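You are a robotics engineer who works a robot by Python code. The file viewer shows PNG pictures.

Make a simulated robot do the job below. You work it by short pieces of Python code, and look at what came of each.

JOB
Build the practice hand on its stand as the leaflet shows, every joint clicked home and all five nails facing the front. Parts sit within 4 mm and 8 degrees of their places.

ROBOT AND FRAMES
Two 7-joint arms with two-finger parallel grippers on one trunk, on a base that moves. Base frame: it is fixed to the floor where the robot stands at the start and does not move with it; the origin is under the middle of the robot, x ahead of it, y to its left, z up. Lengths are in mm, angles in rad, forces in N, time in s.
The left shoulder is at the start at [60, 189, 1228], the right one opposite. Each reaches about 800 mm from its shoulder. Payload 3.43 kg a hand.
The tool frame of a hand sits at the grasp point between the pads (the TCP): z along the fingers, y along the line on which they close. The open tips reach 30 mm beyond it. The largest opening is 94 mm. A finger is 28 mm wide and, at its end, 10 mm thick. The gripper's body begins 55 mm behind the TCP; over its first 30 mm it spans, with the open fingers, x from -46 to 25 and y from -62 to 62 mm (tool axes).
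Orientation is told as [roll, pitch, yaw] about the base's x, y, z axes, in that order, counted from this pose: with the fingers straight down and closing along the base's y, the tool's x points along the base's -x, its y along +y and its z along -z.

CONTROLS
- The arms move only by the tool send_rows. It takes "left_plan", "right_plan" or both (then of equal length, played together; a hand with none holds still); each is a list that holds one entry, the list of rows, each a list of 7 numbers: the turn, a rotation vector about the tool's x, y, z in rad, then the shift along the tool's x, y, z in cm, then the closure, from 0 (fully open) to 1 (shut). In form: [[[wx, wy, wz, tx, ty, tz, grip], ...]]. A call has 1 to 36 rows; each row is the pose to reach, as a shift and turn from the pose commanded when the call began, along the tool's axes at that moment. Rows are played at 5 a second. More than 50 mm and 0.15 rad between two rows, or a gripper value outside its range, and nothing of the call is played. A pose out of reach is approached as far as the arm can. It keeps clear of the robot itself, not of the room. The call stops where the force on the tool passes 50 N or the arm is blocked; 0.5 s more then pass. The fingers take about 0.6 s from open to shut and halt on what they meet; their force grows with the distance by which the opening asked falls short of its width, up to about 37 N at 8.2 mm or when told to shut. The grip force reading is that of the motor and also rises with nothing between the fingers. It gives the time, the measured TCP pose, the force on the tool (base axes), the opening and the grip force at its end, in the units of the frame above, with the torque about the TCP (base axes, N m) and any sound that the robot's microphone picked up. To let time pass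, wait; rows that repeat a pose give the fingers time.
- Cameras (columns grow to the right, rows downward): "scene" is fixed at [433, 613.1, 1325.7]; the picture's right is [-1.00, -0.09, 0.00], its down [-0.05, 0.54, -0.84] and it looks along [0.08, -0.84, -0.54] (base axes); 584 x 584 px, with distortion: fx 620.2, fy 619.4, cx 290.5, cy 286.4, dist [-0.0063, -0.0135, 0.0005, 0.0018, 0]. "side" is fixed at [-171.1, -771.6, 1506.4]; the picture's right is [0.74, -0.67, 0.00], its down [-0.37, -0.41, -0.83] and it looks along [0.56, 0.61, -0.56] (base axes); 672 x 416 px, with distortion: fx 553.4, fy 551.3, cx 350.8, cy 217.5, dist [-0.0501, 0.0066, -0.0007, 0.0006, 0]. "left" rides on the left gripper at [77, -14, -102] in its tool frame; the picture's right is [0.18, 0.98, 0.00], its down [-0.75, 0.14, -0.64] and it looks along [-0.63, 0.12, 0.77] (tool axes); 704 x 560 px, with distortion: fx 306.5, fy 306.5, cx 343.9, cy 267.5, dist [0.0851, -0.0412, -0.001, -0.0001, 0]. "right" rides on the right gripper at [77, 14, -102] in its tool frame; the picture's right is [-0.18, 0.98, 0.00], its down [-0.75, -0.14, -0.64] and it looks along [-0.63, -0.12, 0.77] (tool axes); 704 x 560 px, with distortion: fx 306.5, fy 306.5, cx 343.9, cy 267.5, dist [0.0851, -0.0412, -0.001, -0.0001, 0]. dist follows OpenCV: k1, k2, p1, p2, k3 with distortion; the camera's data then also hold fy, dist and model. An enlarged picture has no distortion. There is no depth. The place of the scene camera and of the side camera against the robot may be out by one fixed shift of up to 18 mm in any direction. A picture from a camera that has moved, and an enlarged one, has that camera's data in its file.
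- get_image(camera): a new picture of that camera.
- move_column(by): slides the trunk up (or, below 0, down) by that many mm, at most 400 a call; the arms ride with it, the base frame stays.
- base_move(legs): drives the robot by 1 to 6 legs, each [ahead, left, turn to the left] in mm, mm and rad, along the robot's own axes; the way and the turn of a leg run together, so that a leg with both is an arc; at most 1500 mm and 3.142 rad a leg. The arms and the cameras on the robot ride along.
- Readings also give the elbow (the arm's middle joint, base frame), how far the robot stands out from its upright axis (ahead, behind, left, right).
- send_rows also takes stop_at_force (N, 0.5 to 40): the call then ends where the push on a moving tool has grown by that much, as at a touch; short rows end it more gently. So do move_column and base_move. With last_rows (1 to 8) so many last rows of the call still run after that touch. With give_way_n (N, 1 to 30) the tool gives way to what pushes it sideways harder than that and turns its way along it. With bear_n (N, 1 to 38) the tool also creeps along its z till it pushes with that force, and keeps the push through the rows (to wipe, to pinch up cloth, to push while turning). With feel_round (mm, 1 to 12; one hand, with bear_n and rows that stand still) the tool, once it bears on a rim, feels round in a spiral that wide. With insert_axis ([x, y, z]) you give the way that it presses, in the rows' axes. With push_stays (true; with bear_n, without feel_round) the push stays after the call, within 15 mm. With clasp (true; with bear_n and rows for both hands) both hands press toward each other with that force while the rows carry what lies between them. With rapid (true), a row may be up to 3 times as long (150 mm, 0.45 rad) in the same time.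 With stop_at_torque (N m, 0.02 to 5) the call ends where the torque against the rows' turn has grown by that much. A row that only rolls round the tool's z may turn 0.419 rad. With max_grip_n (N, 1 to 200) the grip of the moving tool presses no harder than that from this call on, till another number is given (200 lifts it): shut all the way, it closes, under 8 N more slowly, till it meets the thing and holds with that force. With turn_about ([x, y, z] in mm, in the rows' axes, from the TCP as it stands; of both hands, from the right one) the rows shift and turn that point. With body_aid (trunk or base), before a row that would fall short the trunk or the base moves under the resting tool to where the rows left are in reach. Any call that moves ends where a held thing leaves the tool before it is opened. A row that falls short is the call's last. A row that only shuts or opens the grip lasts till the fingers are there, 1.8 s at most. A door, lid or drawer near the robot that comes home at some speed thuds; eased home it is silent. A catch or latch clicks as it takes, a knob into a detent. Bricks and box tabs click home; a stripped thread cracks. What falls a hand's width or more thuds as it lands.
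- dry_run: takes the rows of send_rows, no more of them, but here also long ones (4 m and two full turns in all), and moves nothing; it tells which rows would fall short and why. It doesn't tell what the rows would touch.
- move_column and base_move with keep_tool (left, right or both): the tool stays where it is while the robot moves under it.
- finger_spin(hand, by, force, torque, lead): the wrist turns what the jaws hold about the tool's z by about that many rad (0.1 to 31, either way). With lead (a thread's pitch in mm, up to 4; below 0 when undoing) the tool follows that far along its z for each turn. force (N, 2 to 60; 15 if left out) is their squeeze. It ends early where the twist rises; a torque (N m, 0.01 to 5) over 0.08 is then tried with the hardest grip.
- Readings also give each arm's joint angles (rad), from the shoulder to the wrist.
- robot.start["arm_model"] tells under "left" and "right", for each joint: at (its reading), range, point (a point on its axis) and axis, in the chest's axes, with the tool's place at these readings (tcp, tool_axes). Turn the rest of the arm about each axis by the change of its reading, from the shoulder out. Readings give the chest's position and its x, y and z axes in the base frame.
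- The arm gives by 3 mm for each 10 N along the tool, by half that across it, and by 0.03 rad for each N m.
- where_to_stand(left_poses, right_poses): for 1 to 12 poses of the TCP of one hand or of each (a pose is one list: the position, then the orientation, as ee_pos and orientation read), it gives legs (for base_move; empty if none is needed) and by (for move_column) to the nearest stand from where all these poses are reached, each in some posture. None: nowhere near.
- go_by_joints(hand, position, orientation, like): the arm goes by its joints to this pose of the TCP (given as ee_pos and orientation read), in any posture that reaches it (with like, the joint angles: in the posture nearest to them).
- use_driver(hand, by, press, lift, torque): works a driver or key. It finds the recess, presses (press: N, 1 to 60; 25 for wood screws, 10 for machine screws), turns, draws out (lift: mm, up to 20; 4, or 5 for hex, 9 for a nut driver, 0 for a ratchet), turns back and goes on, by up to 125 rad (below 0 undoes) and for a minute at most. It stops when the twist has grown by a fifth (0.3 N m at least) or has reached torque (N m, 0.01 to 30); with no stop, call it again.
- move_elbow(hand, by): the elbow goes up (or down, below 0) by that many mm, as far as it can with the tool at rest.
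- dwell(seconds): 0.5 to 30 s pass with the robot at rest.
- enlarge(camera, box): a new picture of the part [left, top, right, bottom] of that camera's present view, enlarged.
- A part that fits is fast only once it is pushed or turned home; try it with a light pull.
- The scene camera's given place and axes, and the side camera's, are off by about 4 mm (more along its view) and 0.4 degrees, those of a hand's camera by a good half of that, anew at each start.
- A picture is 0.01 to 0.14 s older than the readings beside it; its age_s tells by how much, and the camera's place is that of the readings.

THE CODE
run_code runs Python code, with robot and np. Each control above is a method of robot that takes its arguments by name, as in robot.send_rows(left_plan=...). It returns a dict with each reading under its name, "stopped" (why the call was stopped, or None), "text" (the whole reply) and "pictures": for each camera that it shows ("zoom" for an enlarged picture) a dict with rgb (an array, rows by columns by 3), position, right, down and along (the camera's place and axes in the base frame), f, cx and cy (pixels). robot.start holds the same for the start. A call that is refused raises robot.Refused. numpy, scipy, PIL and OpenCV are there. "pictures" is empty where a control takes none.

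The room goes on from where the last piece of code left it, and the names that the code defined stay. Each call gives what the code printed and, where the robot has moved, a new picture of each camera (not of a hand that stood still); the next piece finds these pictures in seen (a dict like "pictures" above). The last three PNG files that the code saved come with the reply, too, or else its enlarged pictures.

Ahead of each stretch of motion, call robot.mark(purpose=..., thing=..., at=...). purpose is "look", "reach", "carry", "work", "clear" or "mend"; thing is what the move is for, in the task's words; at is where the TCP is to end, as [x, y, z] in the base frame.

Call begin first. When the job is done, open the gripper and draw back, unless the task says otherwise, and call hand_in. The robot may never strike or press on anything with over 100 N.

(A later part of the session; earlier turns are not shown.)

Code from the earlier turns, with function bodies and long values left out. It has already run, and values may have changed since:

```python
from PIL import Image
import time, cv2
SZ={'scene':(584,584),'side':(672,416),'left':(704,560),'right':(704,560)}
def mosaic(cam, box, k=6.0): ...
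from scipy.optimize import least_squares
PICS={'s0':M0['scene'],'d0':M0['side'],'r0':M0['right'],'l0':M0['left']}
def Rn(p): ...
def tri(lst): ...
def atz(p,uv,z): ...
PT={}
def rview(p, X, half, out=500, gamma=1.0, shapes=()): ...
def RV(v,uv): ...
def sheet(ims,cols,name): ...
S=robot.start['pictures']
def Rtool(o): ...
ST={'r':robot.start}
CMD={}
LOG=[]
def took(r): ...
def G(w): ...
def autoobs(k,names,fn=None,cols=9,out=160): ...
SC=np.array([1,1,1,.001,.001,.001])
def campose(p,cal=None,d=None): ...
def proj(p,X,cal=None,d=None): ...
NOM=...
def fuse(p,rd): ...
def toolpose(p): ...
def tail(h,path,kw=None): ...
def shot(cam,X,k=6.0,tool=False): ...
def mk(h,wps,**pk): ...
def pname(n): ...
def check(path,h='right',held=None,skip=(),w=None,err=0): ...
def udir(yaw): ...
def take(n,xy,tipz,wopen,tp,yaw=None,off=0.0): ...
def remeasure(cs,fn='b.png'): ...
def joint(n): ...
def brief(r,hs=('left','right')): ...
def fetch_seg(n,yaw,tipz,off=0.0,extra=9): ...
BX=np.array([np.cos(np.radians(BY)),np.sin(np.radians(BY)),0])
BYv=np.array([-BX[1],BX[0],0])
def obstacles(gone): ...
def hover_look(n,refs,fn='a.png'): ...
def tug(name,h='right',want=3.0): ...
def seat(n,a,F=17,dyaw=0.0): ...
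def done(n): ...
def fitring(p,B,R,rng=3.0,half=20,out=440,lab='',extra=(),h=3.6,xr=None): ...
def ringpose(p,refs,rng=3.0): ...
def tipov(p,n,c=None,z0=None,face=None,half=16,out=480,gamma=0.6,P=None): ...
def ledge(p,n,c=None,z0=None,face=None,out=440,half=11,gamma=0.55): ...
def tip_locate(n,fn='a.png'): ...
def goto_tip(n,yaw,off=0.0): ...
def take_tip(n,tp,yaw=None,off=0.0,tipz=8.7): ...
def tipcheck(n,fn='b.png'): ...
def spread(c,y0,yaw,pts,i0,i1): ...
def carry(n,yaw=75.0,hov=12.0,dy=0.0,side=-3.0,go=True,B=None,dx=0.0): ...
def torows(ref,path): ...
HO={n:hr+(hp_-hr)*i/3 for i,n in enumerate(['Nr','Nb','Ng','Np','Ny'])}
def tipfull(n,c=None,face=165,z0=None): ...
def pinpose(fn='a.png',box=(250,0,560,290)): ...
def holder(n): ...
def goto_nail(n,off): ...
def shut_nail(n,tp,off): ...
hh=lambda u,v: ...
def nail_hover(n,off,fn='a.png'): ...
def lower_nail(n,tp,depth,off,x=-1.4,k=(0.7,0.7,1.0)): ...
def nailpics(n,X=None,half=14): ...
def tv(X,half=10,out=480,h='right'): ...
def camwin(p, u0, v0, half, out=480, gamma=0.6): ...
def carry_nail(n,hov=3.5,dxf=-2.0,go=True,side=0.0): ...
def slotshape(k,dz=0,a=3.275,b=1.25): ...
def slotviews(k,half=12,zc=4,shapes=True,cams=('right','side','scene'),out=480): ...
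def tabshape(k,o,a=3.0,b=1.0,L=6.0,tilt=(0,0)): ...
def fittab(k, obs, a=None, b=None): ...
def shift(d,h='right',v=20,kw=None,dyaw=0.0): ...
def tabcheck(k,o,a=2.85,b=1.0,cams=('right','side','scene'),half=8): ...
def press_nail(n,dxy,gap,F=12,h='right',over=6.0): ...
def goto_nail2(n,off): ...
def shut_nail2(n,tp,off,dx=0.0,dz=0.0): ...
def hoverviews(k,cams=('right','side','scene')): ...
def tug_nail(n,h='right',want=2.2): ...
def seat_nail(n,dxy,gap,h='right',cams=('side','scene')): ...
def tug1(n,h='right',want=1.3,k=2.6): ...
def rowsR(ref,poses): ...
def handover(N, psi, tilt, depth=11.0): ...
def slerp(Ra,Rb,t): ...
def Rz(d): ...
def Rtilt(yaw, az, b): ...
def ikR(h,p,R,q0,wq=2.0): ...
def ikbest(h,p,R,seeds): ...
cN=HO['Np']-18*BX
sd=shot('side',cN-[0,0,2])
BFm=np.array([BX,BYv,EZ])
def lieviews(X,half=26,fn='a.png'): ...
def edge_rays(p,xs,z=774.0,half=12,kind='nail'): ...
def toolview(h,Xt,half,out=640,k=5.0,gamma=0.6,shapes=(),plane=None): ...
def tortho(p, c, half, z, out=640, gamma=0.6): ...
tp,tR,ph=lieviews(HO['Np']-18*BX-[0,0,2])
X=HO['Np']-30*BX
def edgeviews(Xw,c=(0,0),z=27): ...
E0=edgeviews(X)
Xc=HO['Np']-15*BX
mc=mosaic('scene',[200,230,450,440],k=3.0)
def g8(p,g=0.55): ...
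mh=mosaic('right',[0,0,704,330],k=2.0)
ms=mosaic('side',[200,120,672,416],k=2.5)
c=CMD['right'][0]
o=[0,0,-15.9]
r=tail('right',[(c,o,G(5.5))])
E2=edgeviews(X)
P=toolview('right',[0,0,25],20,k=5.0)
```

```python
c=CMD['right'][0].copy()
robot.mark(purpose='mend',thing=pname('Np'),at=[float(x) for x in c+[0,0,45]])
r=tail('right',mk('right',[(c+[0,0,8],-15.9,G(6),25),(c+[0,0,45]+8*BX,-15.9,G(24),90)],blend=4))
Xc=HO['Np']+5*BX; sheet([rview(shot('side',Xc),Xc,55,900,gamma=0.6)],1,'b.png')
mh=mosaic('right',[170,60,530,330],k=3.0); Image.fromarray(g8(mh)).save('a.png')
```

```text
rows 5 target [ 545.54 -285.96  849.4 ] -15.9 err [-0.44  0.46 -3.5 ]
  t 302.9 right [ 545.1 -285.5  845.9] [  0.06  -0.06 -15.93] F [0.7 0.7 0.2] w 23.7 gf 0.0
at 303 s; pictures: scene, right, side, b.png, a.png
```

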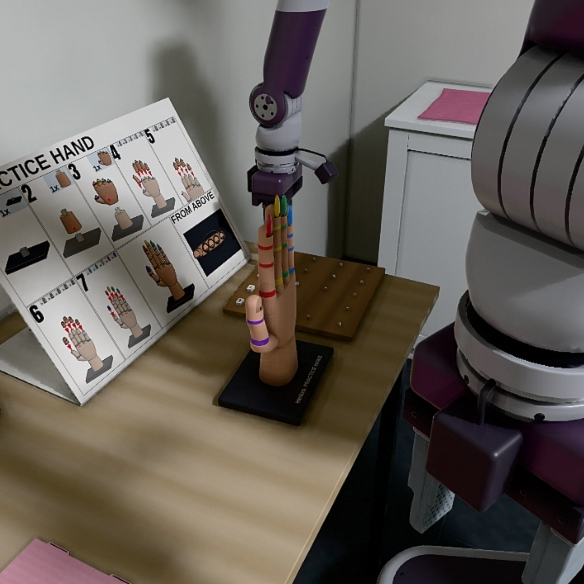

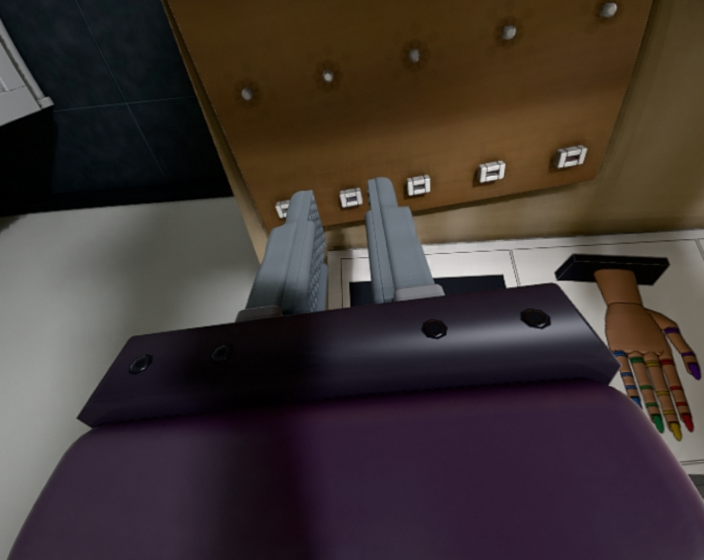

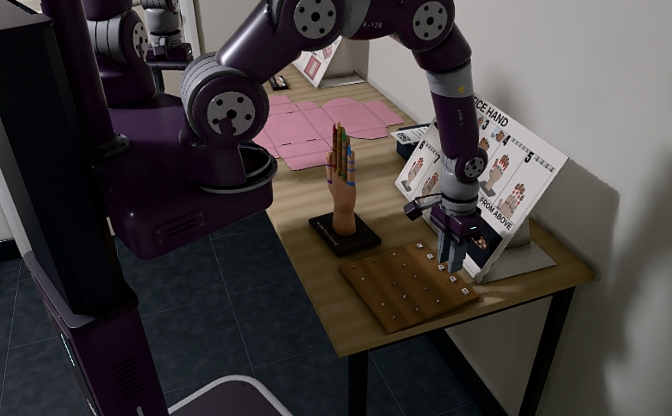

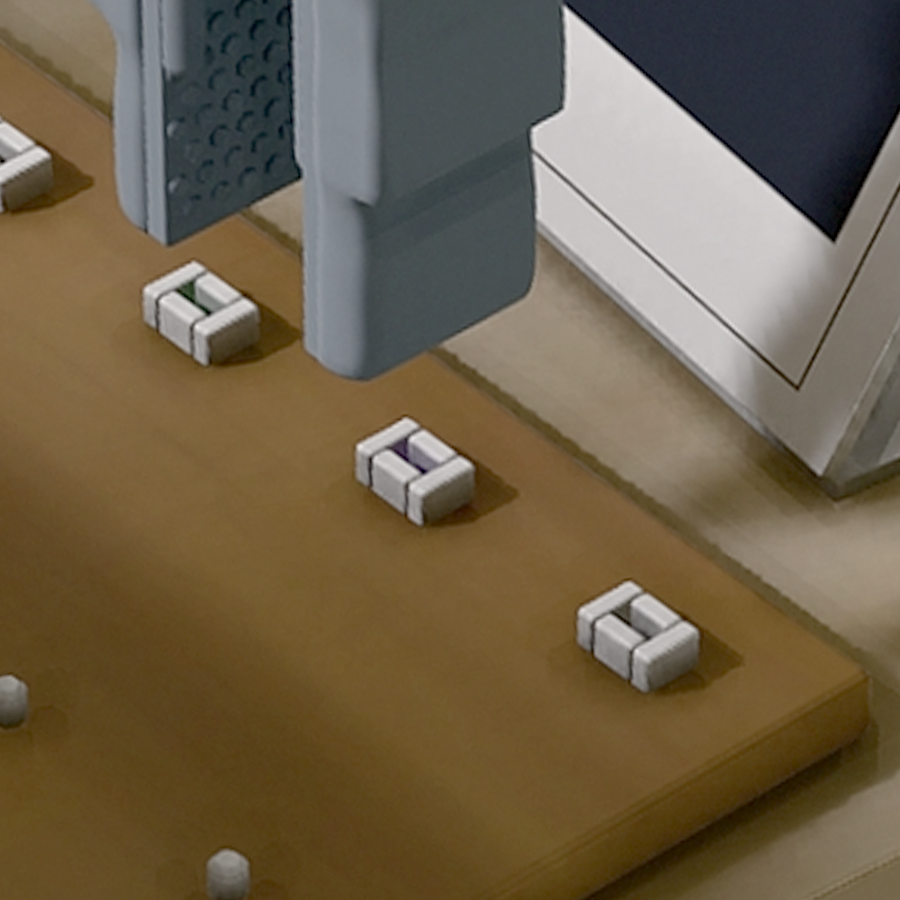

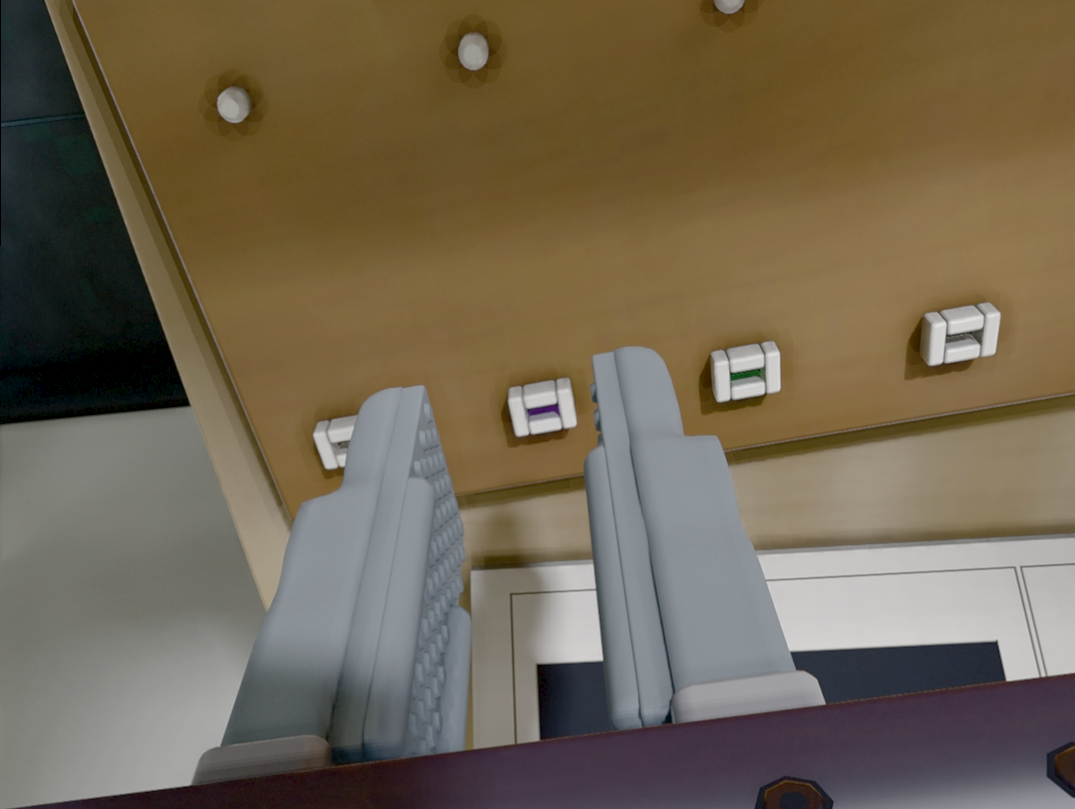

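```python
def violet(rgb):
    x=rgb.astype(np.float32); R_,G_,B_=x[...,0],x[...,1],x[...,2]
    return (B_>1.18*R_)&(R_>1.35*G_+2)&(B_>28)
def search(cam,k=4.0,minpx=12):
    W_,H_=SZ[cam]; m=mosaic(cam,[0,0,W_,H_],k=k); mask=violet(cv2.GaussianBlur(m['rgb'],(0,0),1.2)).astype(np.uint8)
    n,lab,st,cen=cv2.connectedComponentsWithStats(mask); out=[(int(st[i,4]),cen[i]) for i in range(1,n) if st[i,4]>=minpx]; out.sort(key=lambda t:-t[0]); return m,out
def crops(m,out,half=60,n=24):
    im=np.pad(g8(m,0.6),((half,half),(half,half),(0,0))); L=[]
    for a,c in out[:n]:
        u,v=int(c[0]),int(c[1]); t=cv2.resize(im[v:v+2*half,u:u+2*half],(180,180)).copy(); cv2.putText(t,'%s %d,%d'%(m['cam'][:2],u,v),(2,12),0,0.45,(0,255,0),1); L.append(t)
    return L
ALL=[]; MS={}
for cam in('side','scene','right','left'):
    m,out=search(cam); MS[cam]=m; print(cam,m['rgb'].shape,[(a,tuple(c.round().astype(int).tolist())) for a,c in out[:20]]); ALL+=crops(m,out,n=16)
sheet(ALL,8,'a.png')
Image.fromarray(cv2.resize(g8(MS['left'],0.55),None,fx=0.4,fy=0.4,interpolation=cv2.INTER_AREA)).save('b.png')
```

```text
side (1671, 2685, 3) [(282, (197, 54)), (245, (1766, 496)), (136, (1322, 732)), (128, (1745, 406)), (101, (1756, 448)), (84, (1315, 668)), (68, (405, 246)), (62, (409, 262)), (57, (795, 481)), (38, (1742, 416)), (37, (658, 1614)), (37, (655, 1627)), (34, (1841, 876)), (31, (942, 282)), (24, (410, 235)), (19, (620, 245)), (18, (450, 289)), (17, (387, 81)), (17, (1782, 561)), (16, (1815, 872))]
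scene (2345, 2339, 3) [(1261, (1046, 1373)), (693, (1027, 1293)), (571, (1105, 704)), (187, (597, 1080)), (120, (443, 1238)), (110, (394, 797)), (106, (2212, 1698)), (81, (465, 1024)), (62, (640, 1130)), (61, (798, 1035)), (53, (2330, 1680)), (45, (2311, 1684)), (31, (1143, 455)), (24, (2279, 1689)), (19, (405, 651)), (18, (2193, 1697)), (15, (2239, 1694)), (14, (1257, 118)), (14, (613, 1102))]
right (2386, 3011, 3) [(1727, (2829, 1519)), (357, (2794, 1451)), (334, (2729, 1361)), (315, (1474, 827)), (175, (2724, 1352))]
left (2386, 3011, 3) [(24922, (2095, 1834)), (1066, (2431, 1840)), (1035, (1866, 1862)), (863, (1843, 1918)), (657, (624, 1705)), (352, (2324, 2095)), (193, (2318, 1915)), (135, (1822, 1882)), (126, (1843, 1947)), (120, (1850, 1968)), (119, (2368, 1970)), (107, (635, 1735)), (98, (1812, 1774)), (85, (618, 1683)), (84, (1859, 1847)), (72, (1866, 1779)), (72, (1932, 1866)), (71, (1917, 1844)), (67, (1825, 1860)), (66, (2425, 1883))]
at 303 s; pictures: a.png, b.png
```

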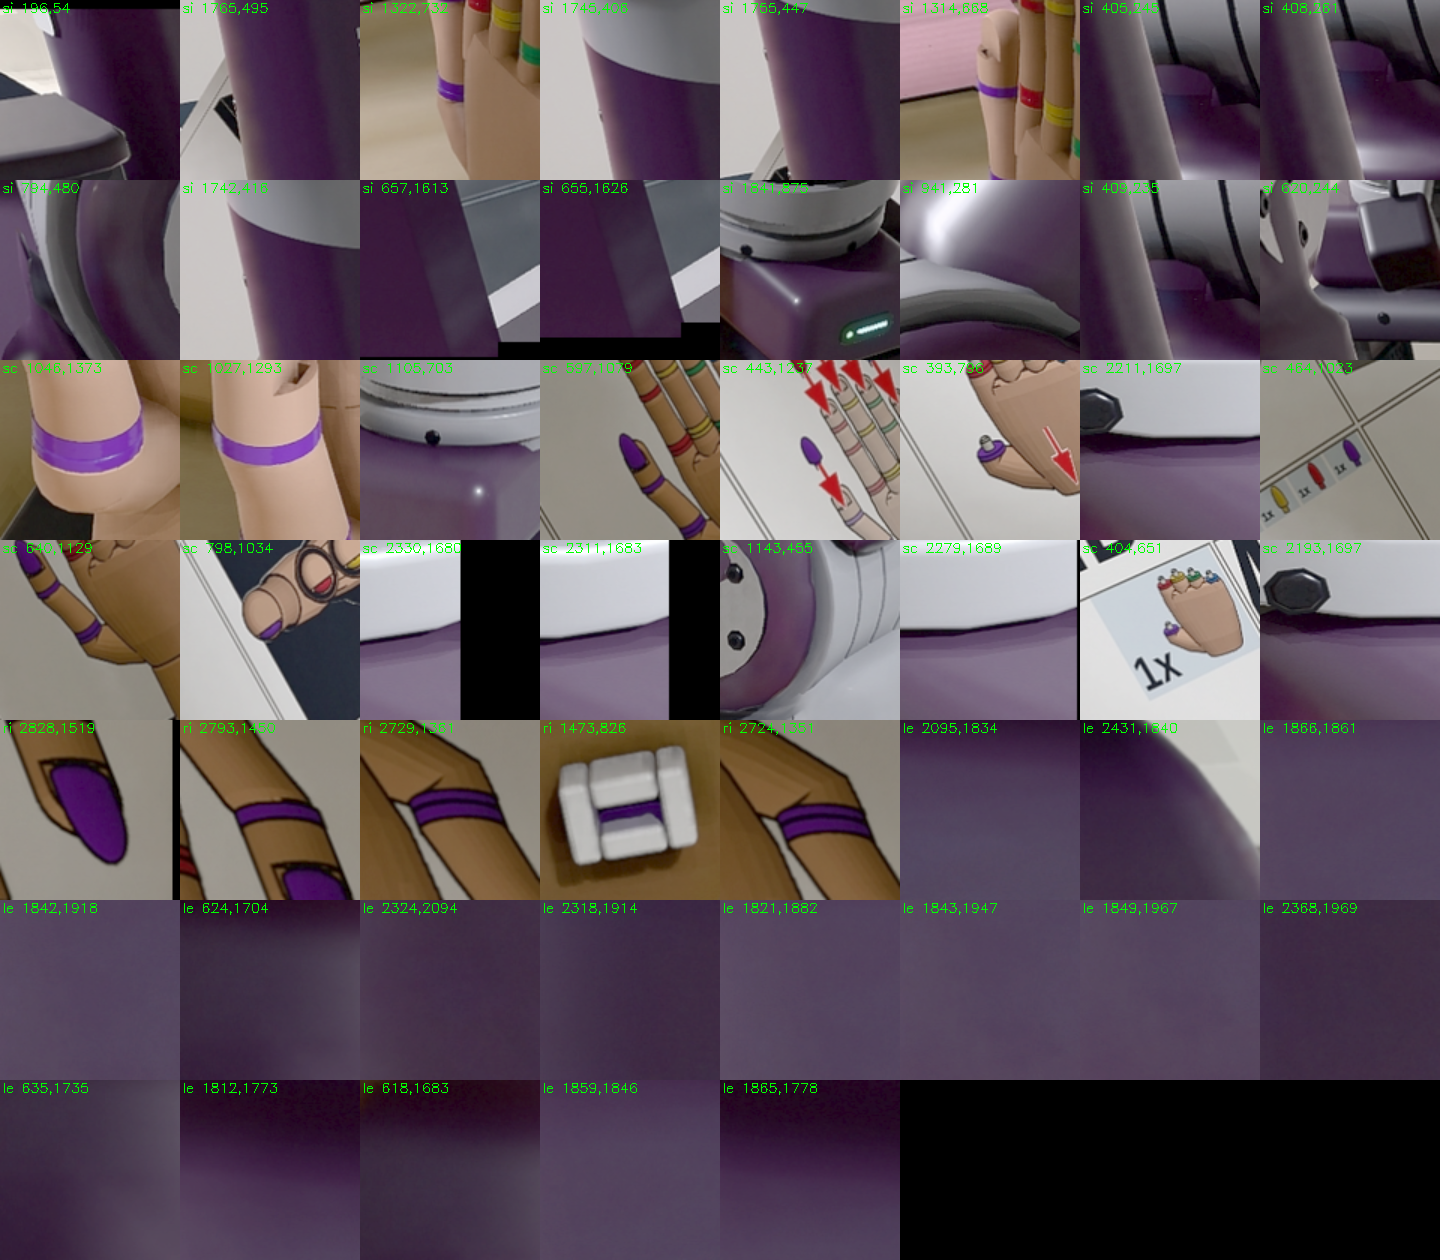

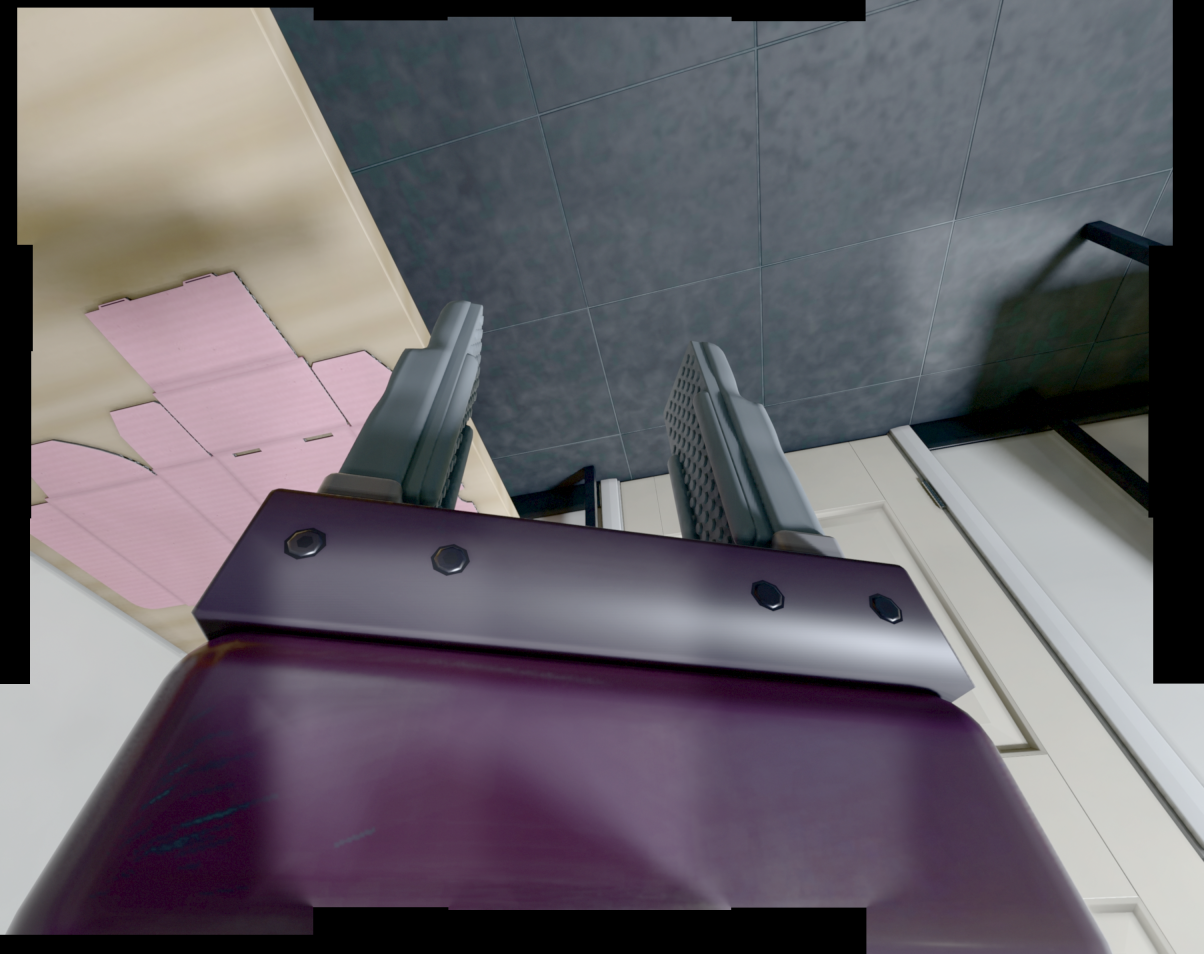

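```python
Xc=HO['Np']-10*BX-20*BYv
s_new=shot('side',cN-[0,0,2])
A=rview(sd,Xc,70,700,gamma=0.6,shapes=[holder(n)[0] for n in HO]); B=rview(s_new,Xc,70,700,gamma=0.6,shapes=[holder(n)[0] for n in HO])
sheet([A,B],2,'a.png')
Xf=CMD['right'][0]+[0,0,5]
sheet([rview(shot('side',Xf),Xf,60,700,gamma=0.55),rview(shot('scene',Xf),Xf,60,700,gamma=0.55)],2,'b.png')
ms=mosaic('side',[330,215,510,345],k=6.0); Image.fromarray(g8(ms,0.6)).save('c.png')
```

```text
at 303 s; pictures: a.png, b.png, c.png
```

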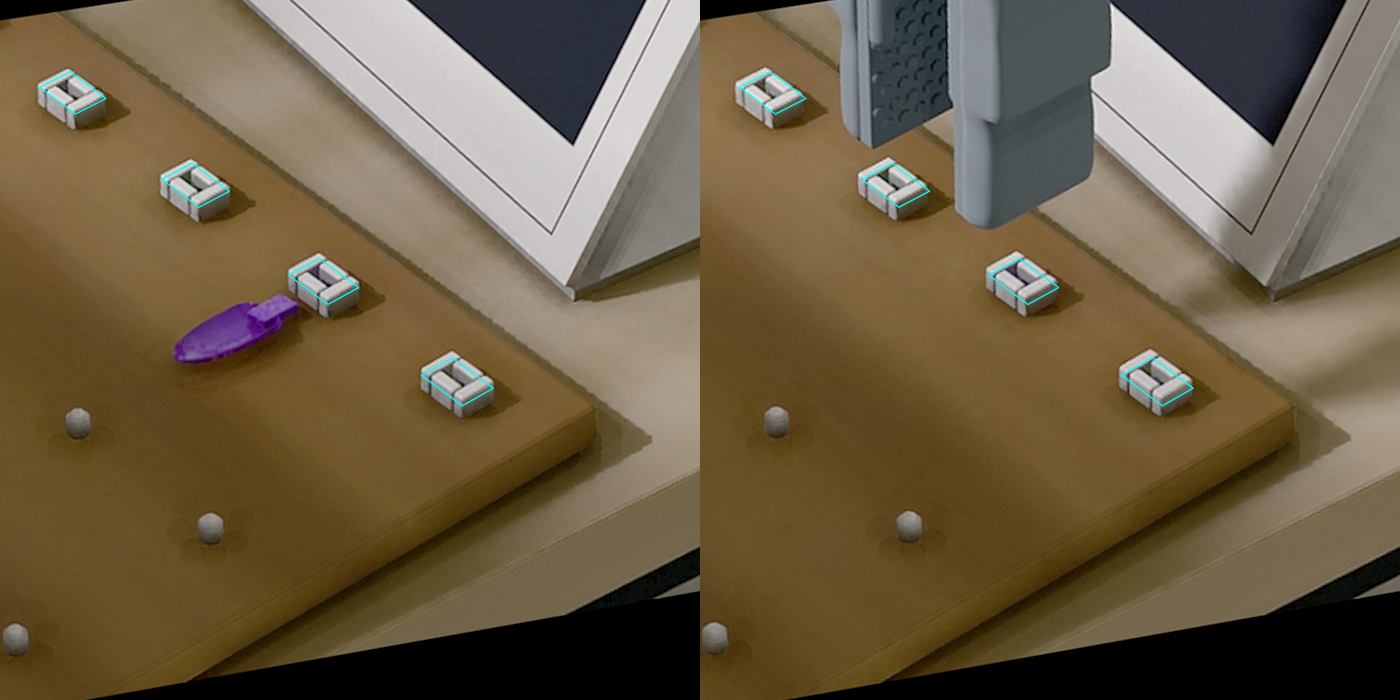

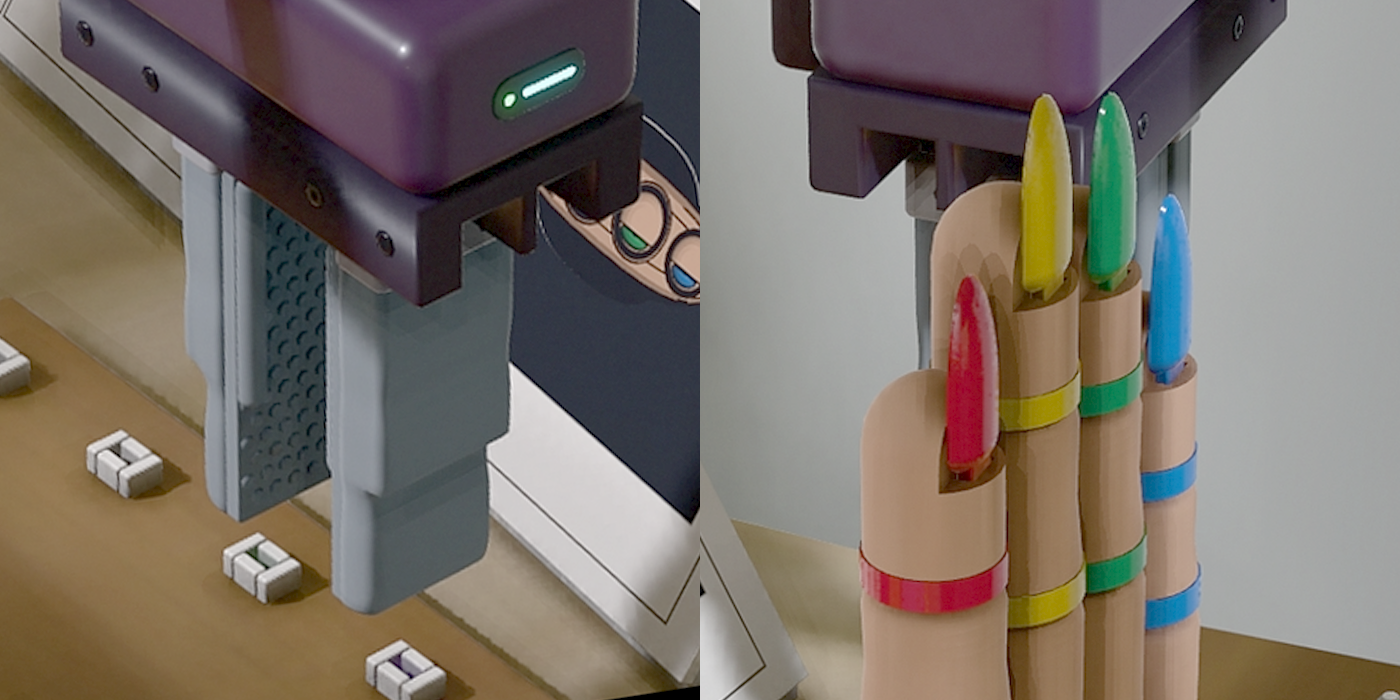

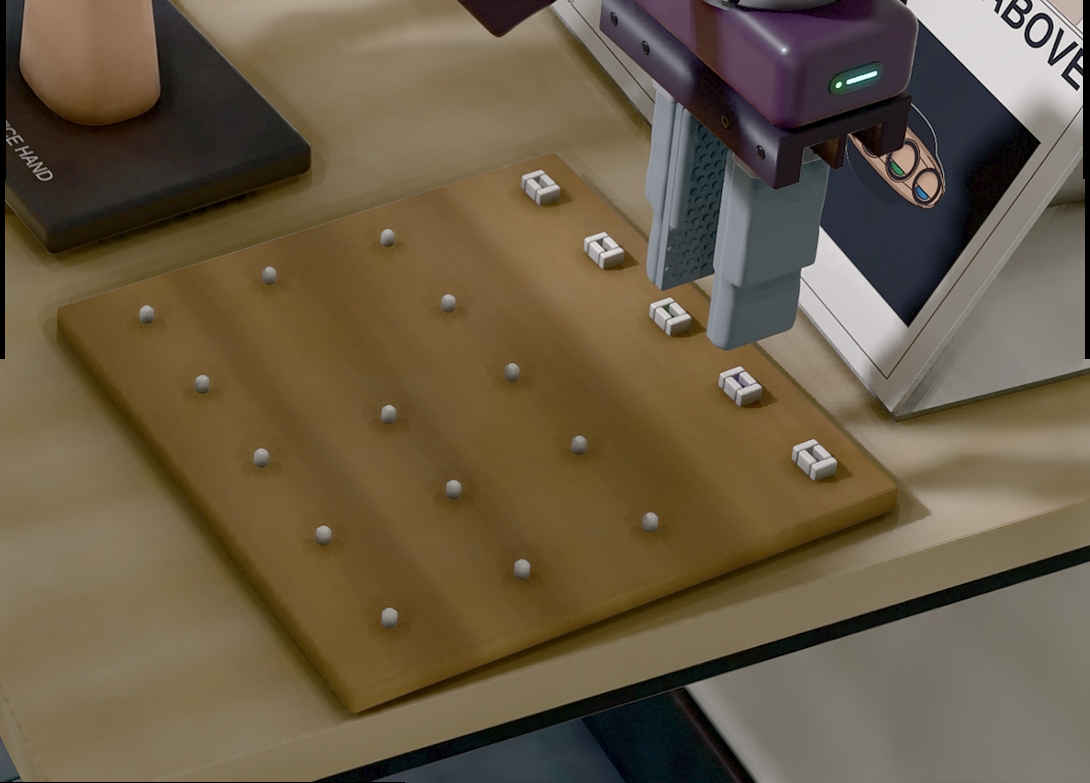

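```python
print([(k,type(v).__name__) for k,v in S.items()]); print([ (l['time'],[x for x in l['text'].split('\n') if 'heard' in x]) for l in LOG[-9:]])
print([(k,v['cam'],v['rgb'].shape) for k,v in PICS.items() if isinstance(v,dict) and v.get('cam') in('side','scene')][:40])
out=[]
for cam in('side','scene'):
    n_=robot.get_image(camera=cam)['pictures'][cam]['rgb'].astype(np.float32); o_=S[cam]['rgb'].astype(np.float32)
    ch=lambda x:(lambda y:(y[...,2]+0.5*y[...,0]-1.5*y[...,1])/(y.sum(2)+25))(cv2.GaussianBlur(x,(0,0),0.8))
    d=np.clip((ch(n_)-ch(o_))*900,0,255).astype(np.uint8); im=(((n_/255)**0.5)*255*0.6).astype(np.uint8); im[...,1]=np.maximum(im[...,1],d)
    Image.fromarray(cv2.resize(im,None,fx=2,fy=2,interpolation=cv2.INTER_CUBIC)).save('a.png' if cam=='side' else 'b.png')
m=mosaic('side',[440,170,620,310],k=6.0); Image.fromarray(g8(m,0.5)).save('c.png')
```

```text
[('scene', 'dict'), ('right', 'dict'), ('left', 'dict'), ('side', 'dict')]
[(294.9, []), (296.0, []), (297.3, []), (298.3, []), (299.6, []), (300.3, []), (300.9, []), (301.4, []), (302.9, [])]
[('s0', 'scene', (1800, 2276, 3)), ('d0', 'side', (1102, 1257, 3)), ('d1', 'side', (415, 672, 3)), ('s2', 'scene', (584, 584, 3)), ('d2', 'side', (416, 672, 3)), ('s6', 'scene', (584, 584, 3)), ('d6', 'side', (416, 672, 3)), ('fn_d', 'side', (416, 672, 3)), ('fn_s', 'scene', (584, 584, 3))]
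at 303 s; pictures: a.png, b.png, c.png
```

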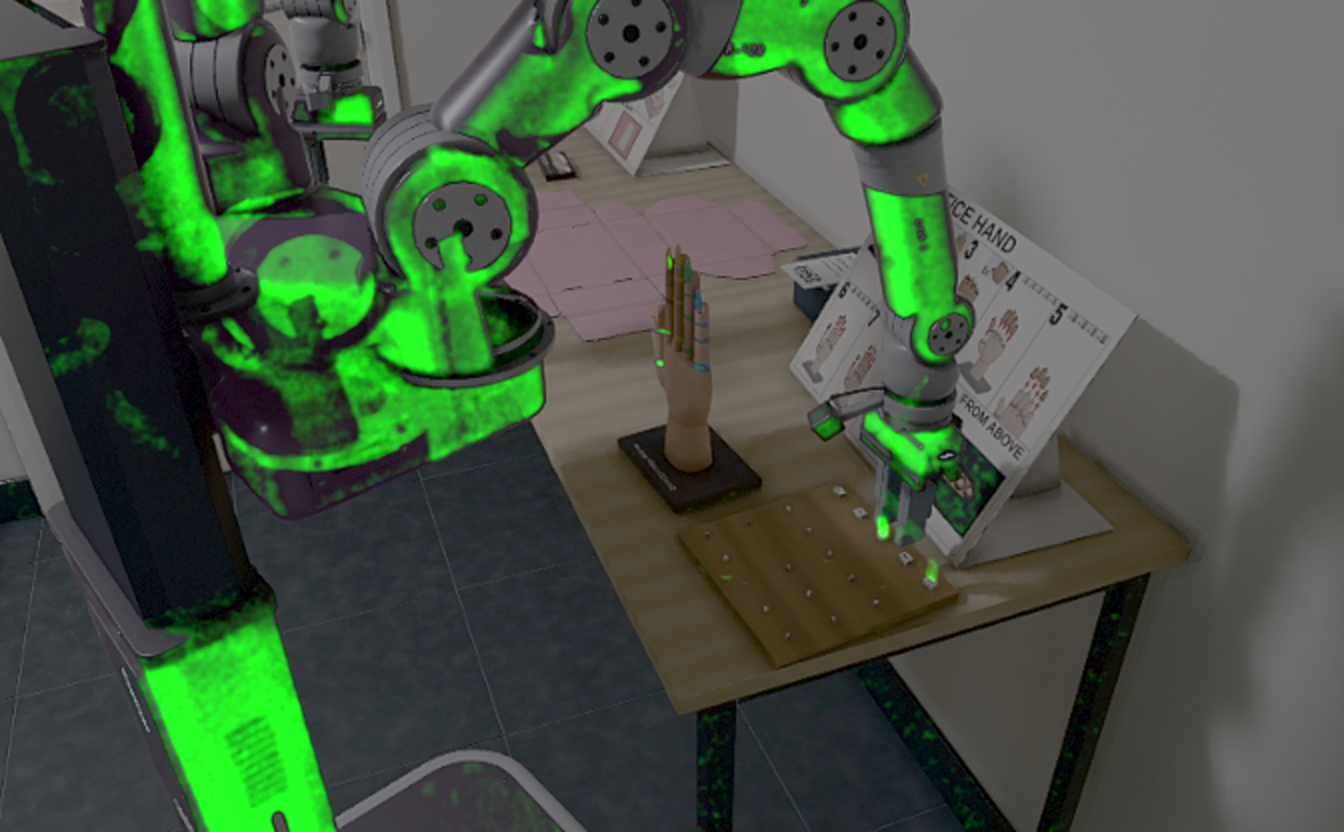

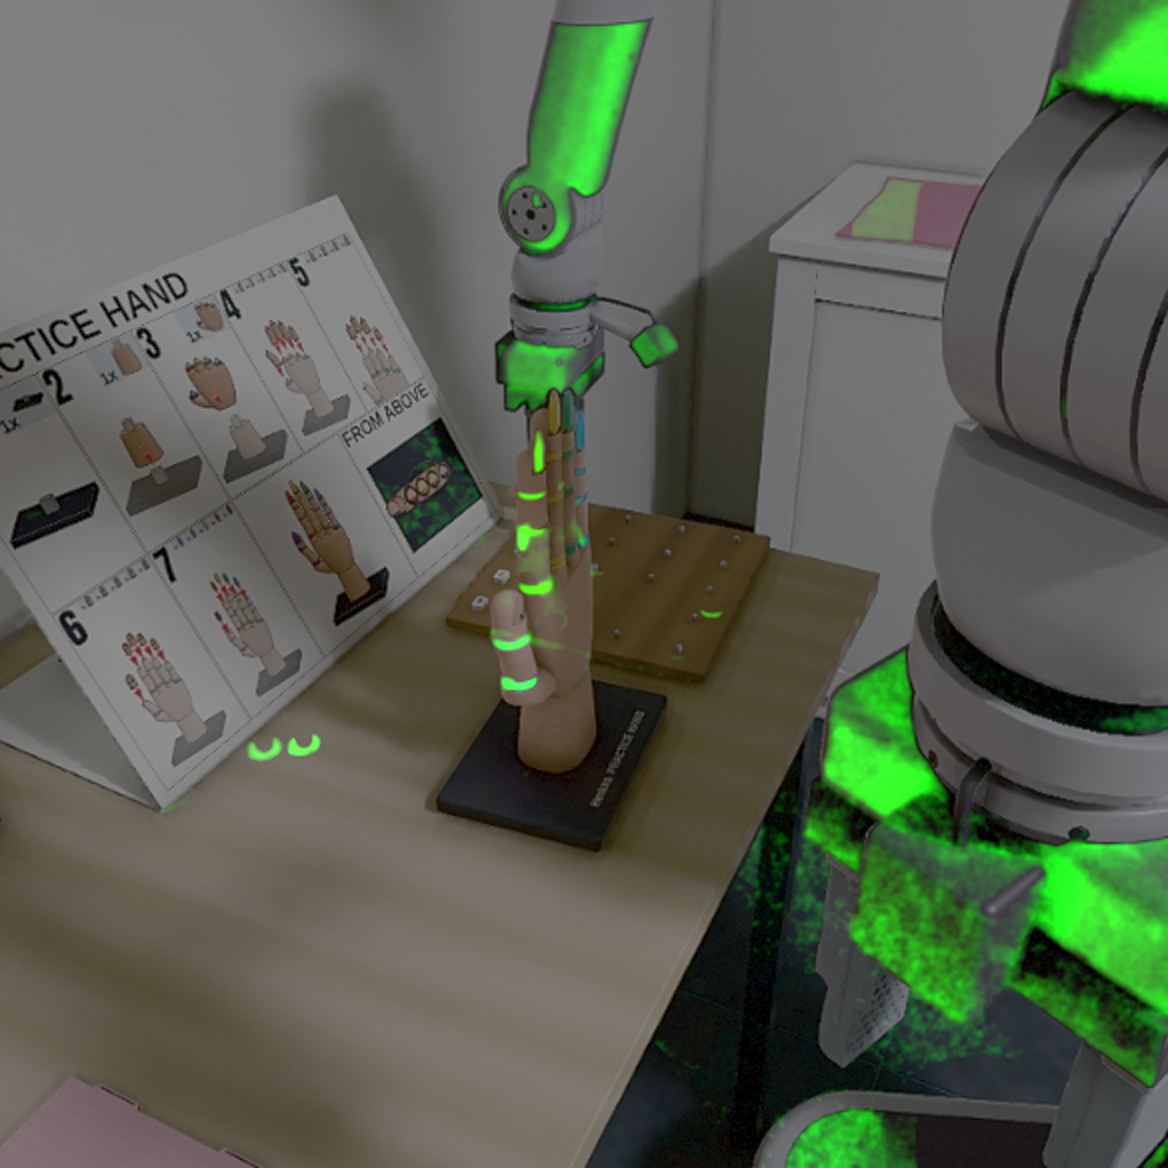

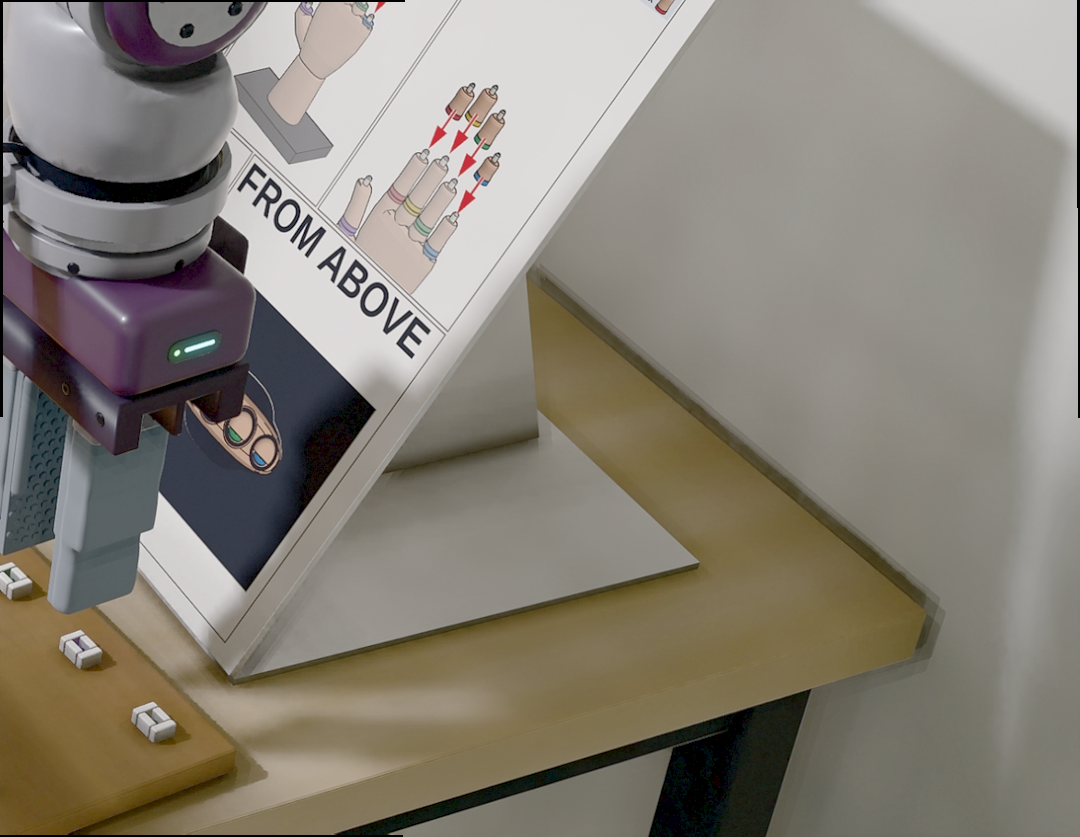

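```python
def worldpic(pt,tp_,R_):
    C,R=campose(pt); q={k:pt[k] for k in('rgb','f','cx','cy','cam')}
    q['position']=tp_+R_@np.array(NOM[pt['cam']]['position']); q['_R']=R_@Rn(NOM[pt['cam']]); return q
Rw=Rtool([0,0,np.radians(-15.95)]); tp68=HO['Np']-21.4*BX+0.4*BYv; tp68[2]=800.7
w68=worldpic(E0[0]['p'],tp68,Rw)
for name,uvh,uvs in(('tip',(272,487),(198,300)),):
    Xq=tri([(w68,RV(E0[0],uvh)[1]),RV(E0[1],uvs)]); print(name,(Xq-HO['Np'])@BFm.T,'above board',Xq[2]-770.5)
print('side ray at board level',(atz(*RV(E0[1],(198,300)),770.5)-HO['Np'])@BFm.T,(atz(*RV(E0[1],(240,306)),770.5)-HO['Np'])@BFm.T,' hand ray',(atz(w68,RV(E0[0],(272,487))[1],770.5)-HO['Np'])@BFm.T)
Xz=HO['Np']-33*BX-[0,0,4]
sheet([rview(E0[1]['p'],Xz,9,600,gamma=0.5),rview(w68,Xz+6*BX,12,600,gamma=0.5)],2,'a.png')
for nm,uv,z in(('board far-left',(557,154),770.5),('board far-right',(897,490),770.5),('board near-right',(354,697),770.5),('board near-left',(57,307),770.5),('stand',(50,232),776),('stand',(310,152),776)):
    q=atz(ms,uv,z); print(nm,q,(q-HO['Np'])@BFm.T)
MSs=MS['side']; Image.fromarray(cv2.resize(g8(MSs,0.6)[400:1671,1000:2500],None,fx=0.8,fy=0.8,interpolation=cv2.INTER_AREA)).save('b.png')
```

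```text
tip [-36.97   1.14   0.8 ] above board 5.800240626397681
side ray at board level [-32.28   6.57  -5.01] [-30.34   4.16  -5.01]  hand ray [-34.72   0.67  -5.01]
board far-left [ 615.36 -158.26  770.5 ] [ 18.68 142.09  -5.01]
board far-right [ 559.6  -353.16  770.5 ] [ 18.45 -60.62  -5.01]
board near-right [ 364.42 -299.77  770.5 ] [-183.89  -62.75   -5.01]
board near-left [ 420.08 -101.92  770.5 ] [-184.56  142.78   -5.01]
stand [441.42 -73.97 776.  ] [-171.7   175.51    0.49]
stand [ 543.27 -101.72  776.  ] [-66.14 176.73   0.49]
at 303 s; pictures: a.png, b.png
```

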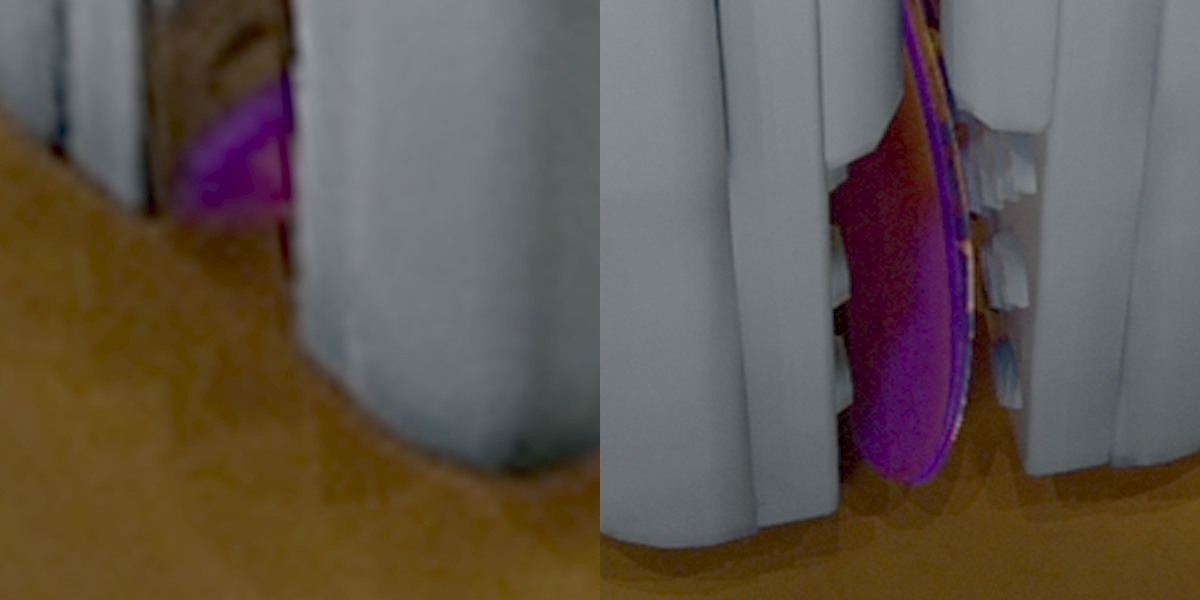

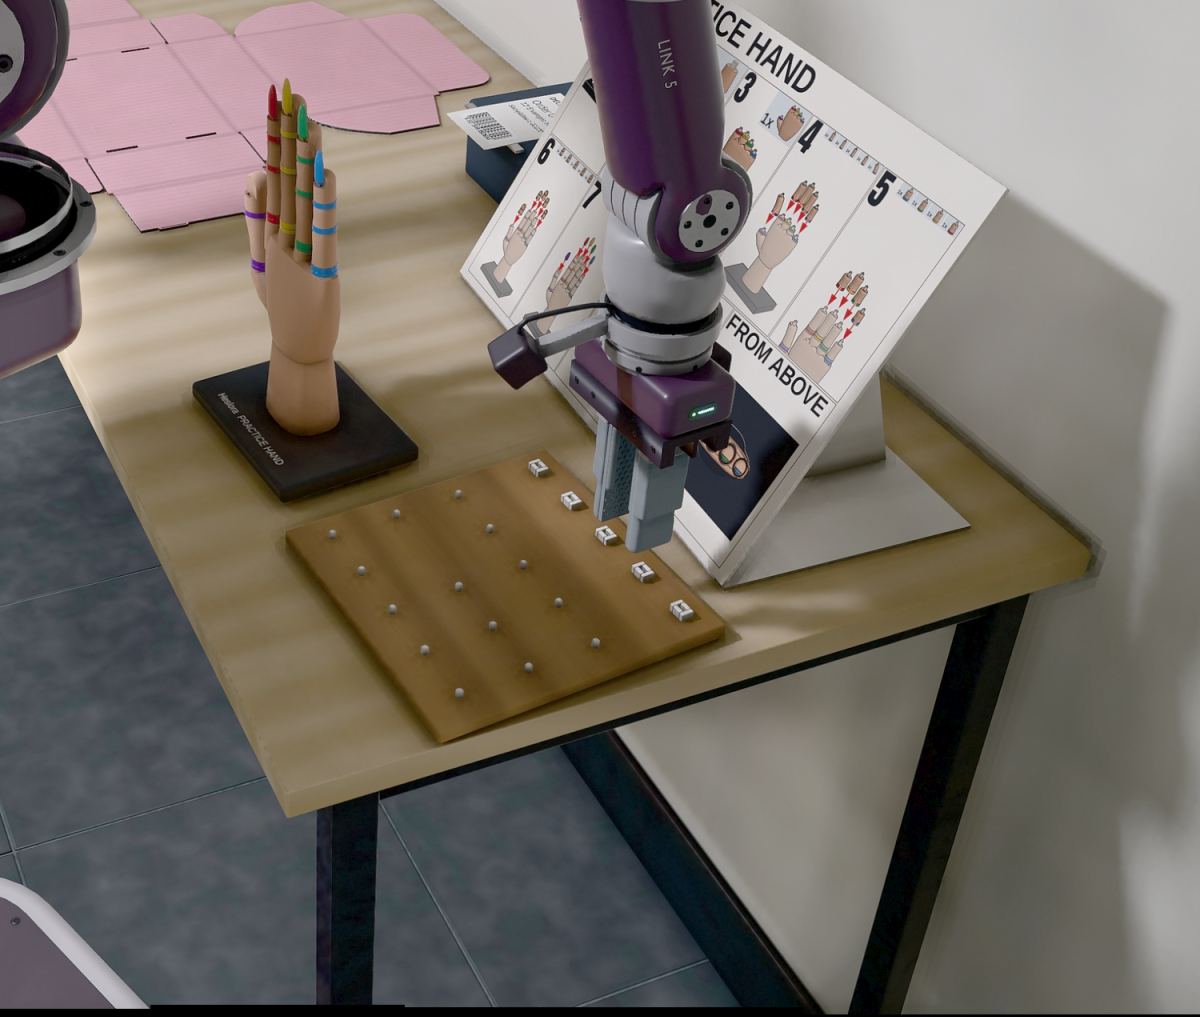

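```python
def rehome():
    p=fuse(mosaic('right',[120,0,660,300],k=4.0),ST['r']); PICS['tmp']=p
    ob,ims=autoobs('tmp',[n for n in PT if n.startswith('pin')],out=160)
    Xs=np.array([PT[n] for n in ob]); uv=np.array(list(ob.values()))
    s=least_squares(lambda x:np.r_[((proj(p,Xs,None,x*SC)-uv)/1.5).ravel(),x[:3]/1.0,x[3:]/1.5],np.zeros(6),loss='soft_l1',f_scale=1.5); p['d']=s.x*SC
    tp,tR=toolpose(p); print(list(ob),'res',(s.fun[:-6]*1.5).std().round(2),'tool rel holder',(tp-HO['Np'])@BFm.T,'tips above board %.2f'%(tp[2]-30.2-770.5),'tool-cmd',(tp-CMD['right'][0])@BFm.T); return tp
tp=rehome(); CMD['right']=(tp.copy(),CMD['right'][1])
for uv in((60,360),(285,795),(1088,550)):
    q=atz(MSs,(1000+uv[0]/0.8,400+uv[1]/0.8),760.3); print('table edge',q,(q-HO['Np'])@BFm.T)
tg=HO['Ng']+0.35*BYv; tg[2]=770.5+30.2+0.5
robot.mark(purpose='mend',thing='parts board',at=[float(x) for x in tg])
path=mk('right',[(tg+[0,0,22],-15.9,G(24),90),(tg+[0,0,4],-15.9,G(22),50)],blend=12)
check(path); tail('right',path); tp=rehome()
```

```text
['pinG', 'pinH', 'pinI', 'pinPg', 'pinPr'] res 0.98 tool rel holder [-14.62  -0.89  70.15] tips above board 44.96 tool-cmd [-1.13 -1.05 -3.74]
table edge [436.29 179.28 760.3 ] [-246.01  417.66  -15.21]
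table edge [ 274.28 -267.23  760.3 ] [-279.5   -56.15  -15.21]
table edge [ 809.48 -463.44  760.3 ] [288.98 -98.22 -15.21]
clearance {'tip': (48.5, 'pinG', 2), 'fing': (54.3, 'pinPg', 5), 'body': (91.3, 'pinG', 5), 'cam': (98.7, 'pinPg', 5)}
rows 6 target [ 569.85 -250.04  805.2 ] -15.9 err [0.55 1.64 1.8 ]
  t 304.7 right [ 570.4 -248.4  807. ] [  0.     0.06 -15.93] F [-0.5 -0.5 -0.9] w 22.0 gf 0.1
['pinG', 'pinPg', 'pinPr'] res 0.87 tool rel holder [-0.19 42.97 30.06] tips above board 4.87 tool-cmd [-0.25  1.61  0.37]
at 305 s; pictures: scene, right, side, 1143_zoom.png, 1144_zoom.png, 1145_zoom.png
```

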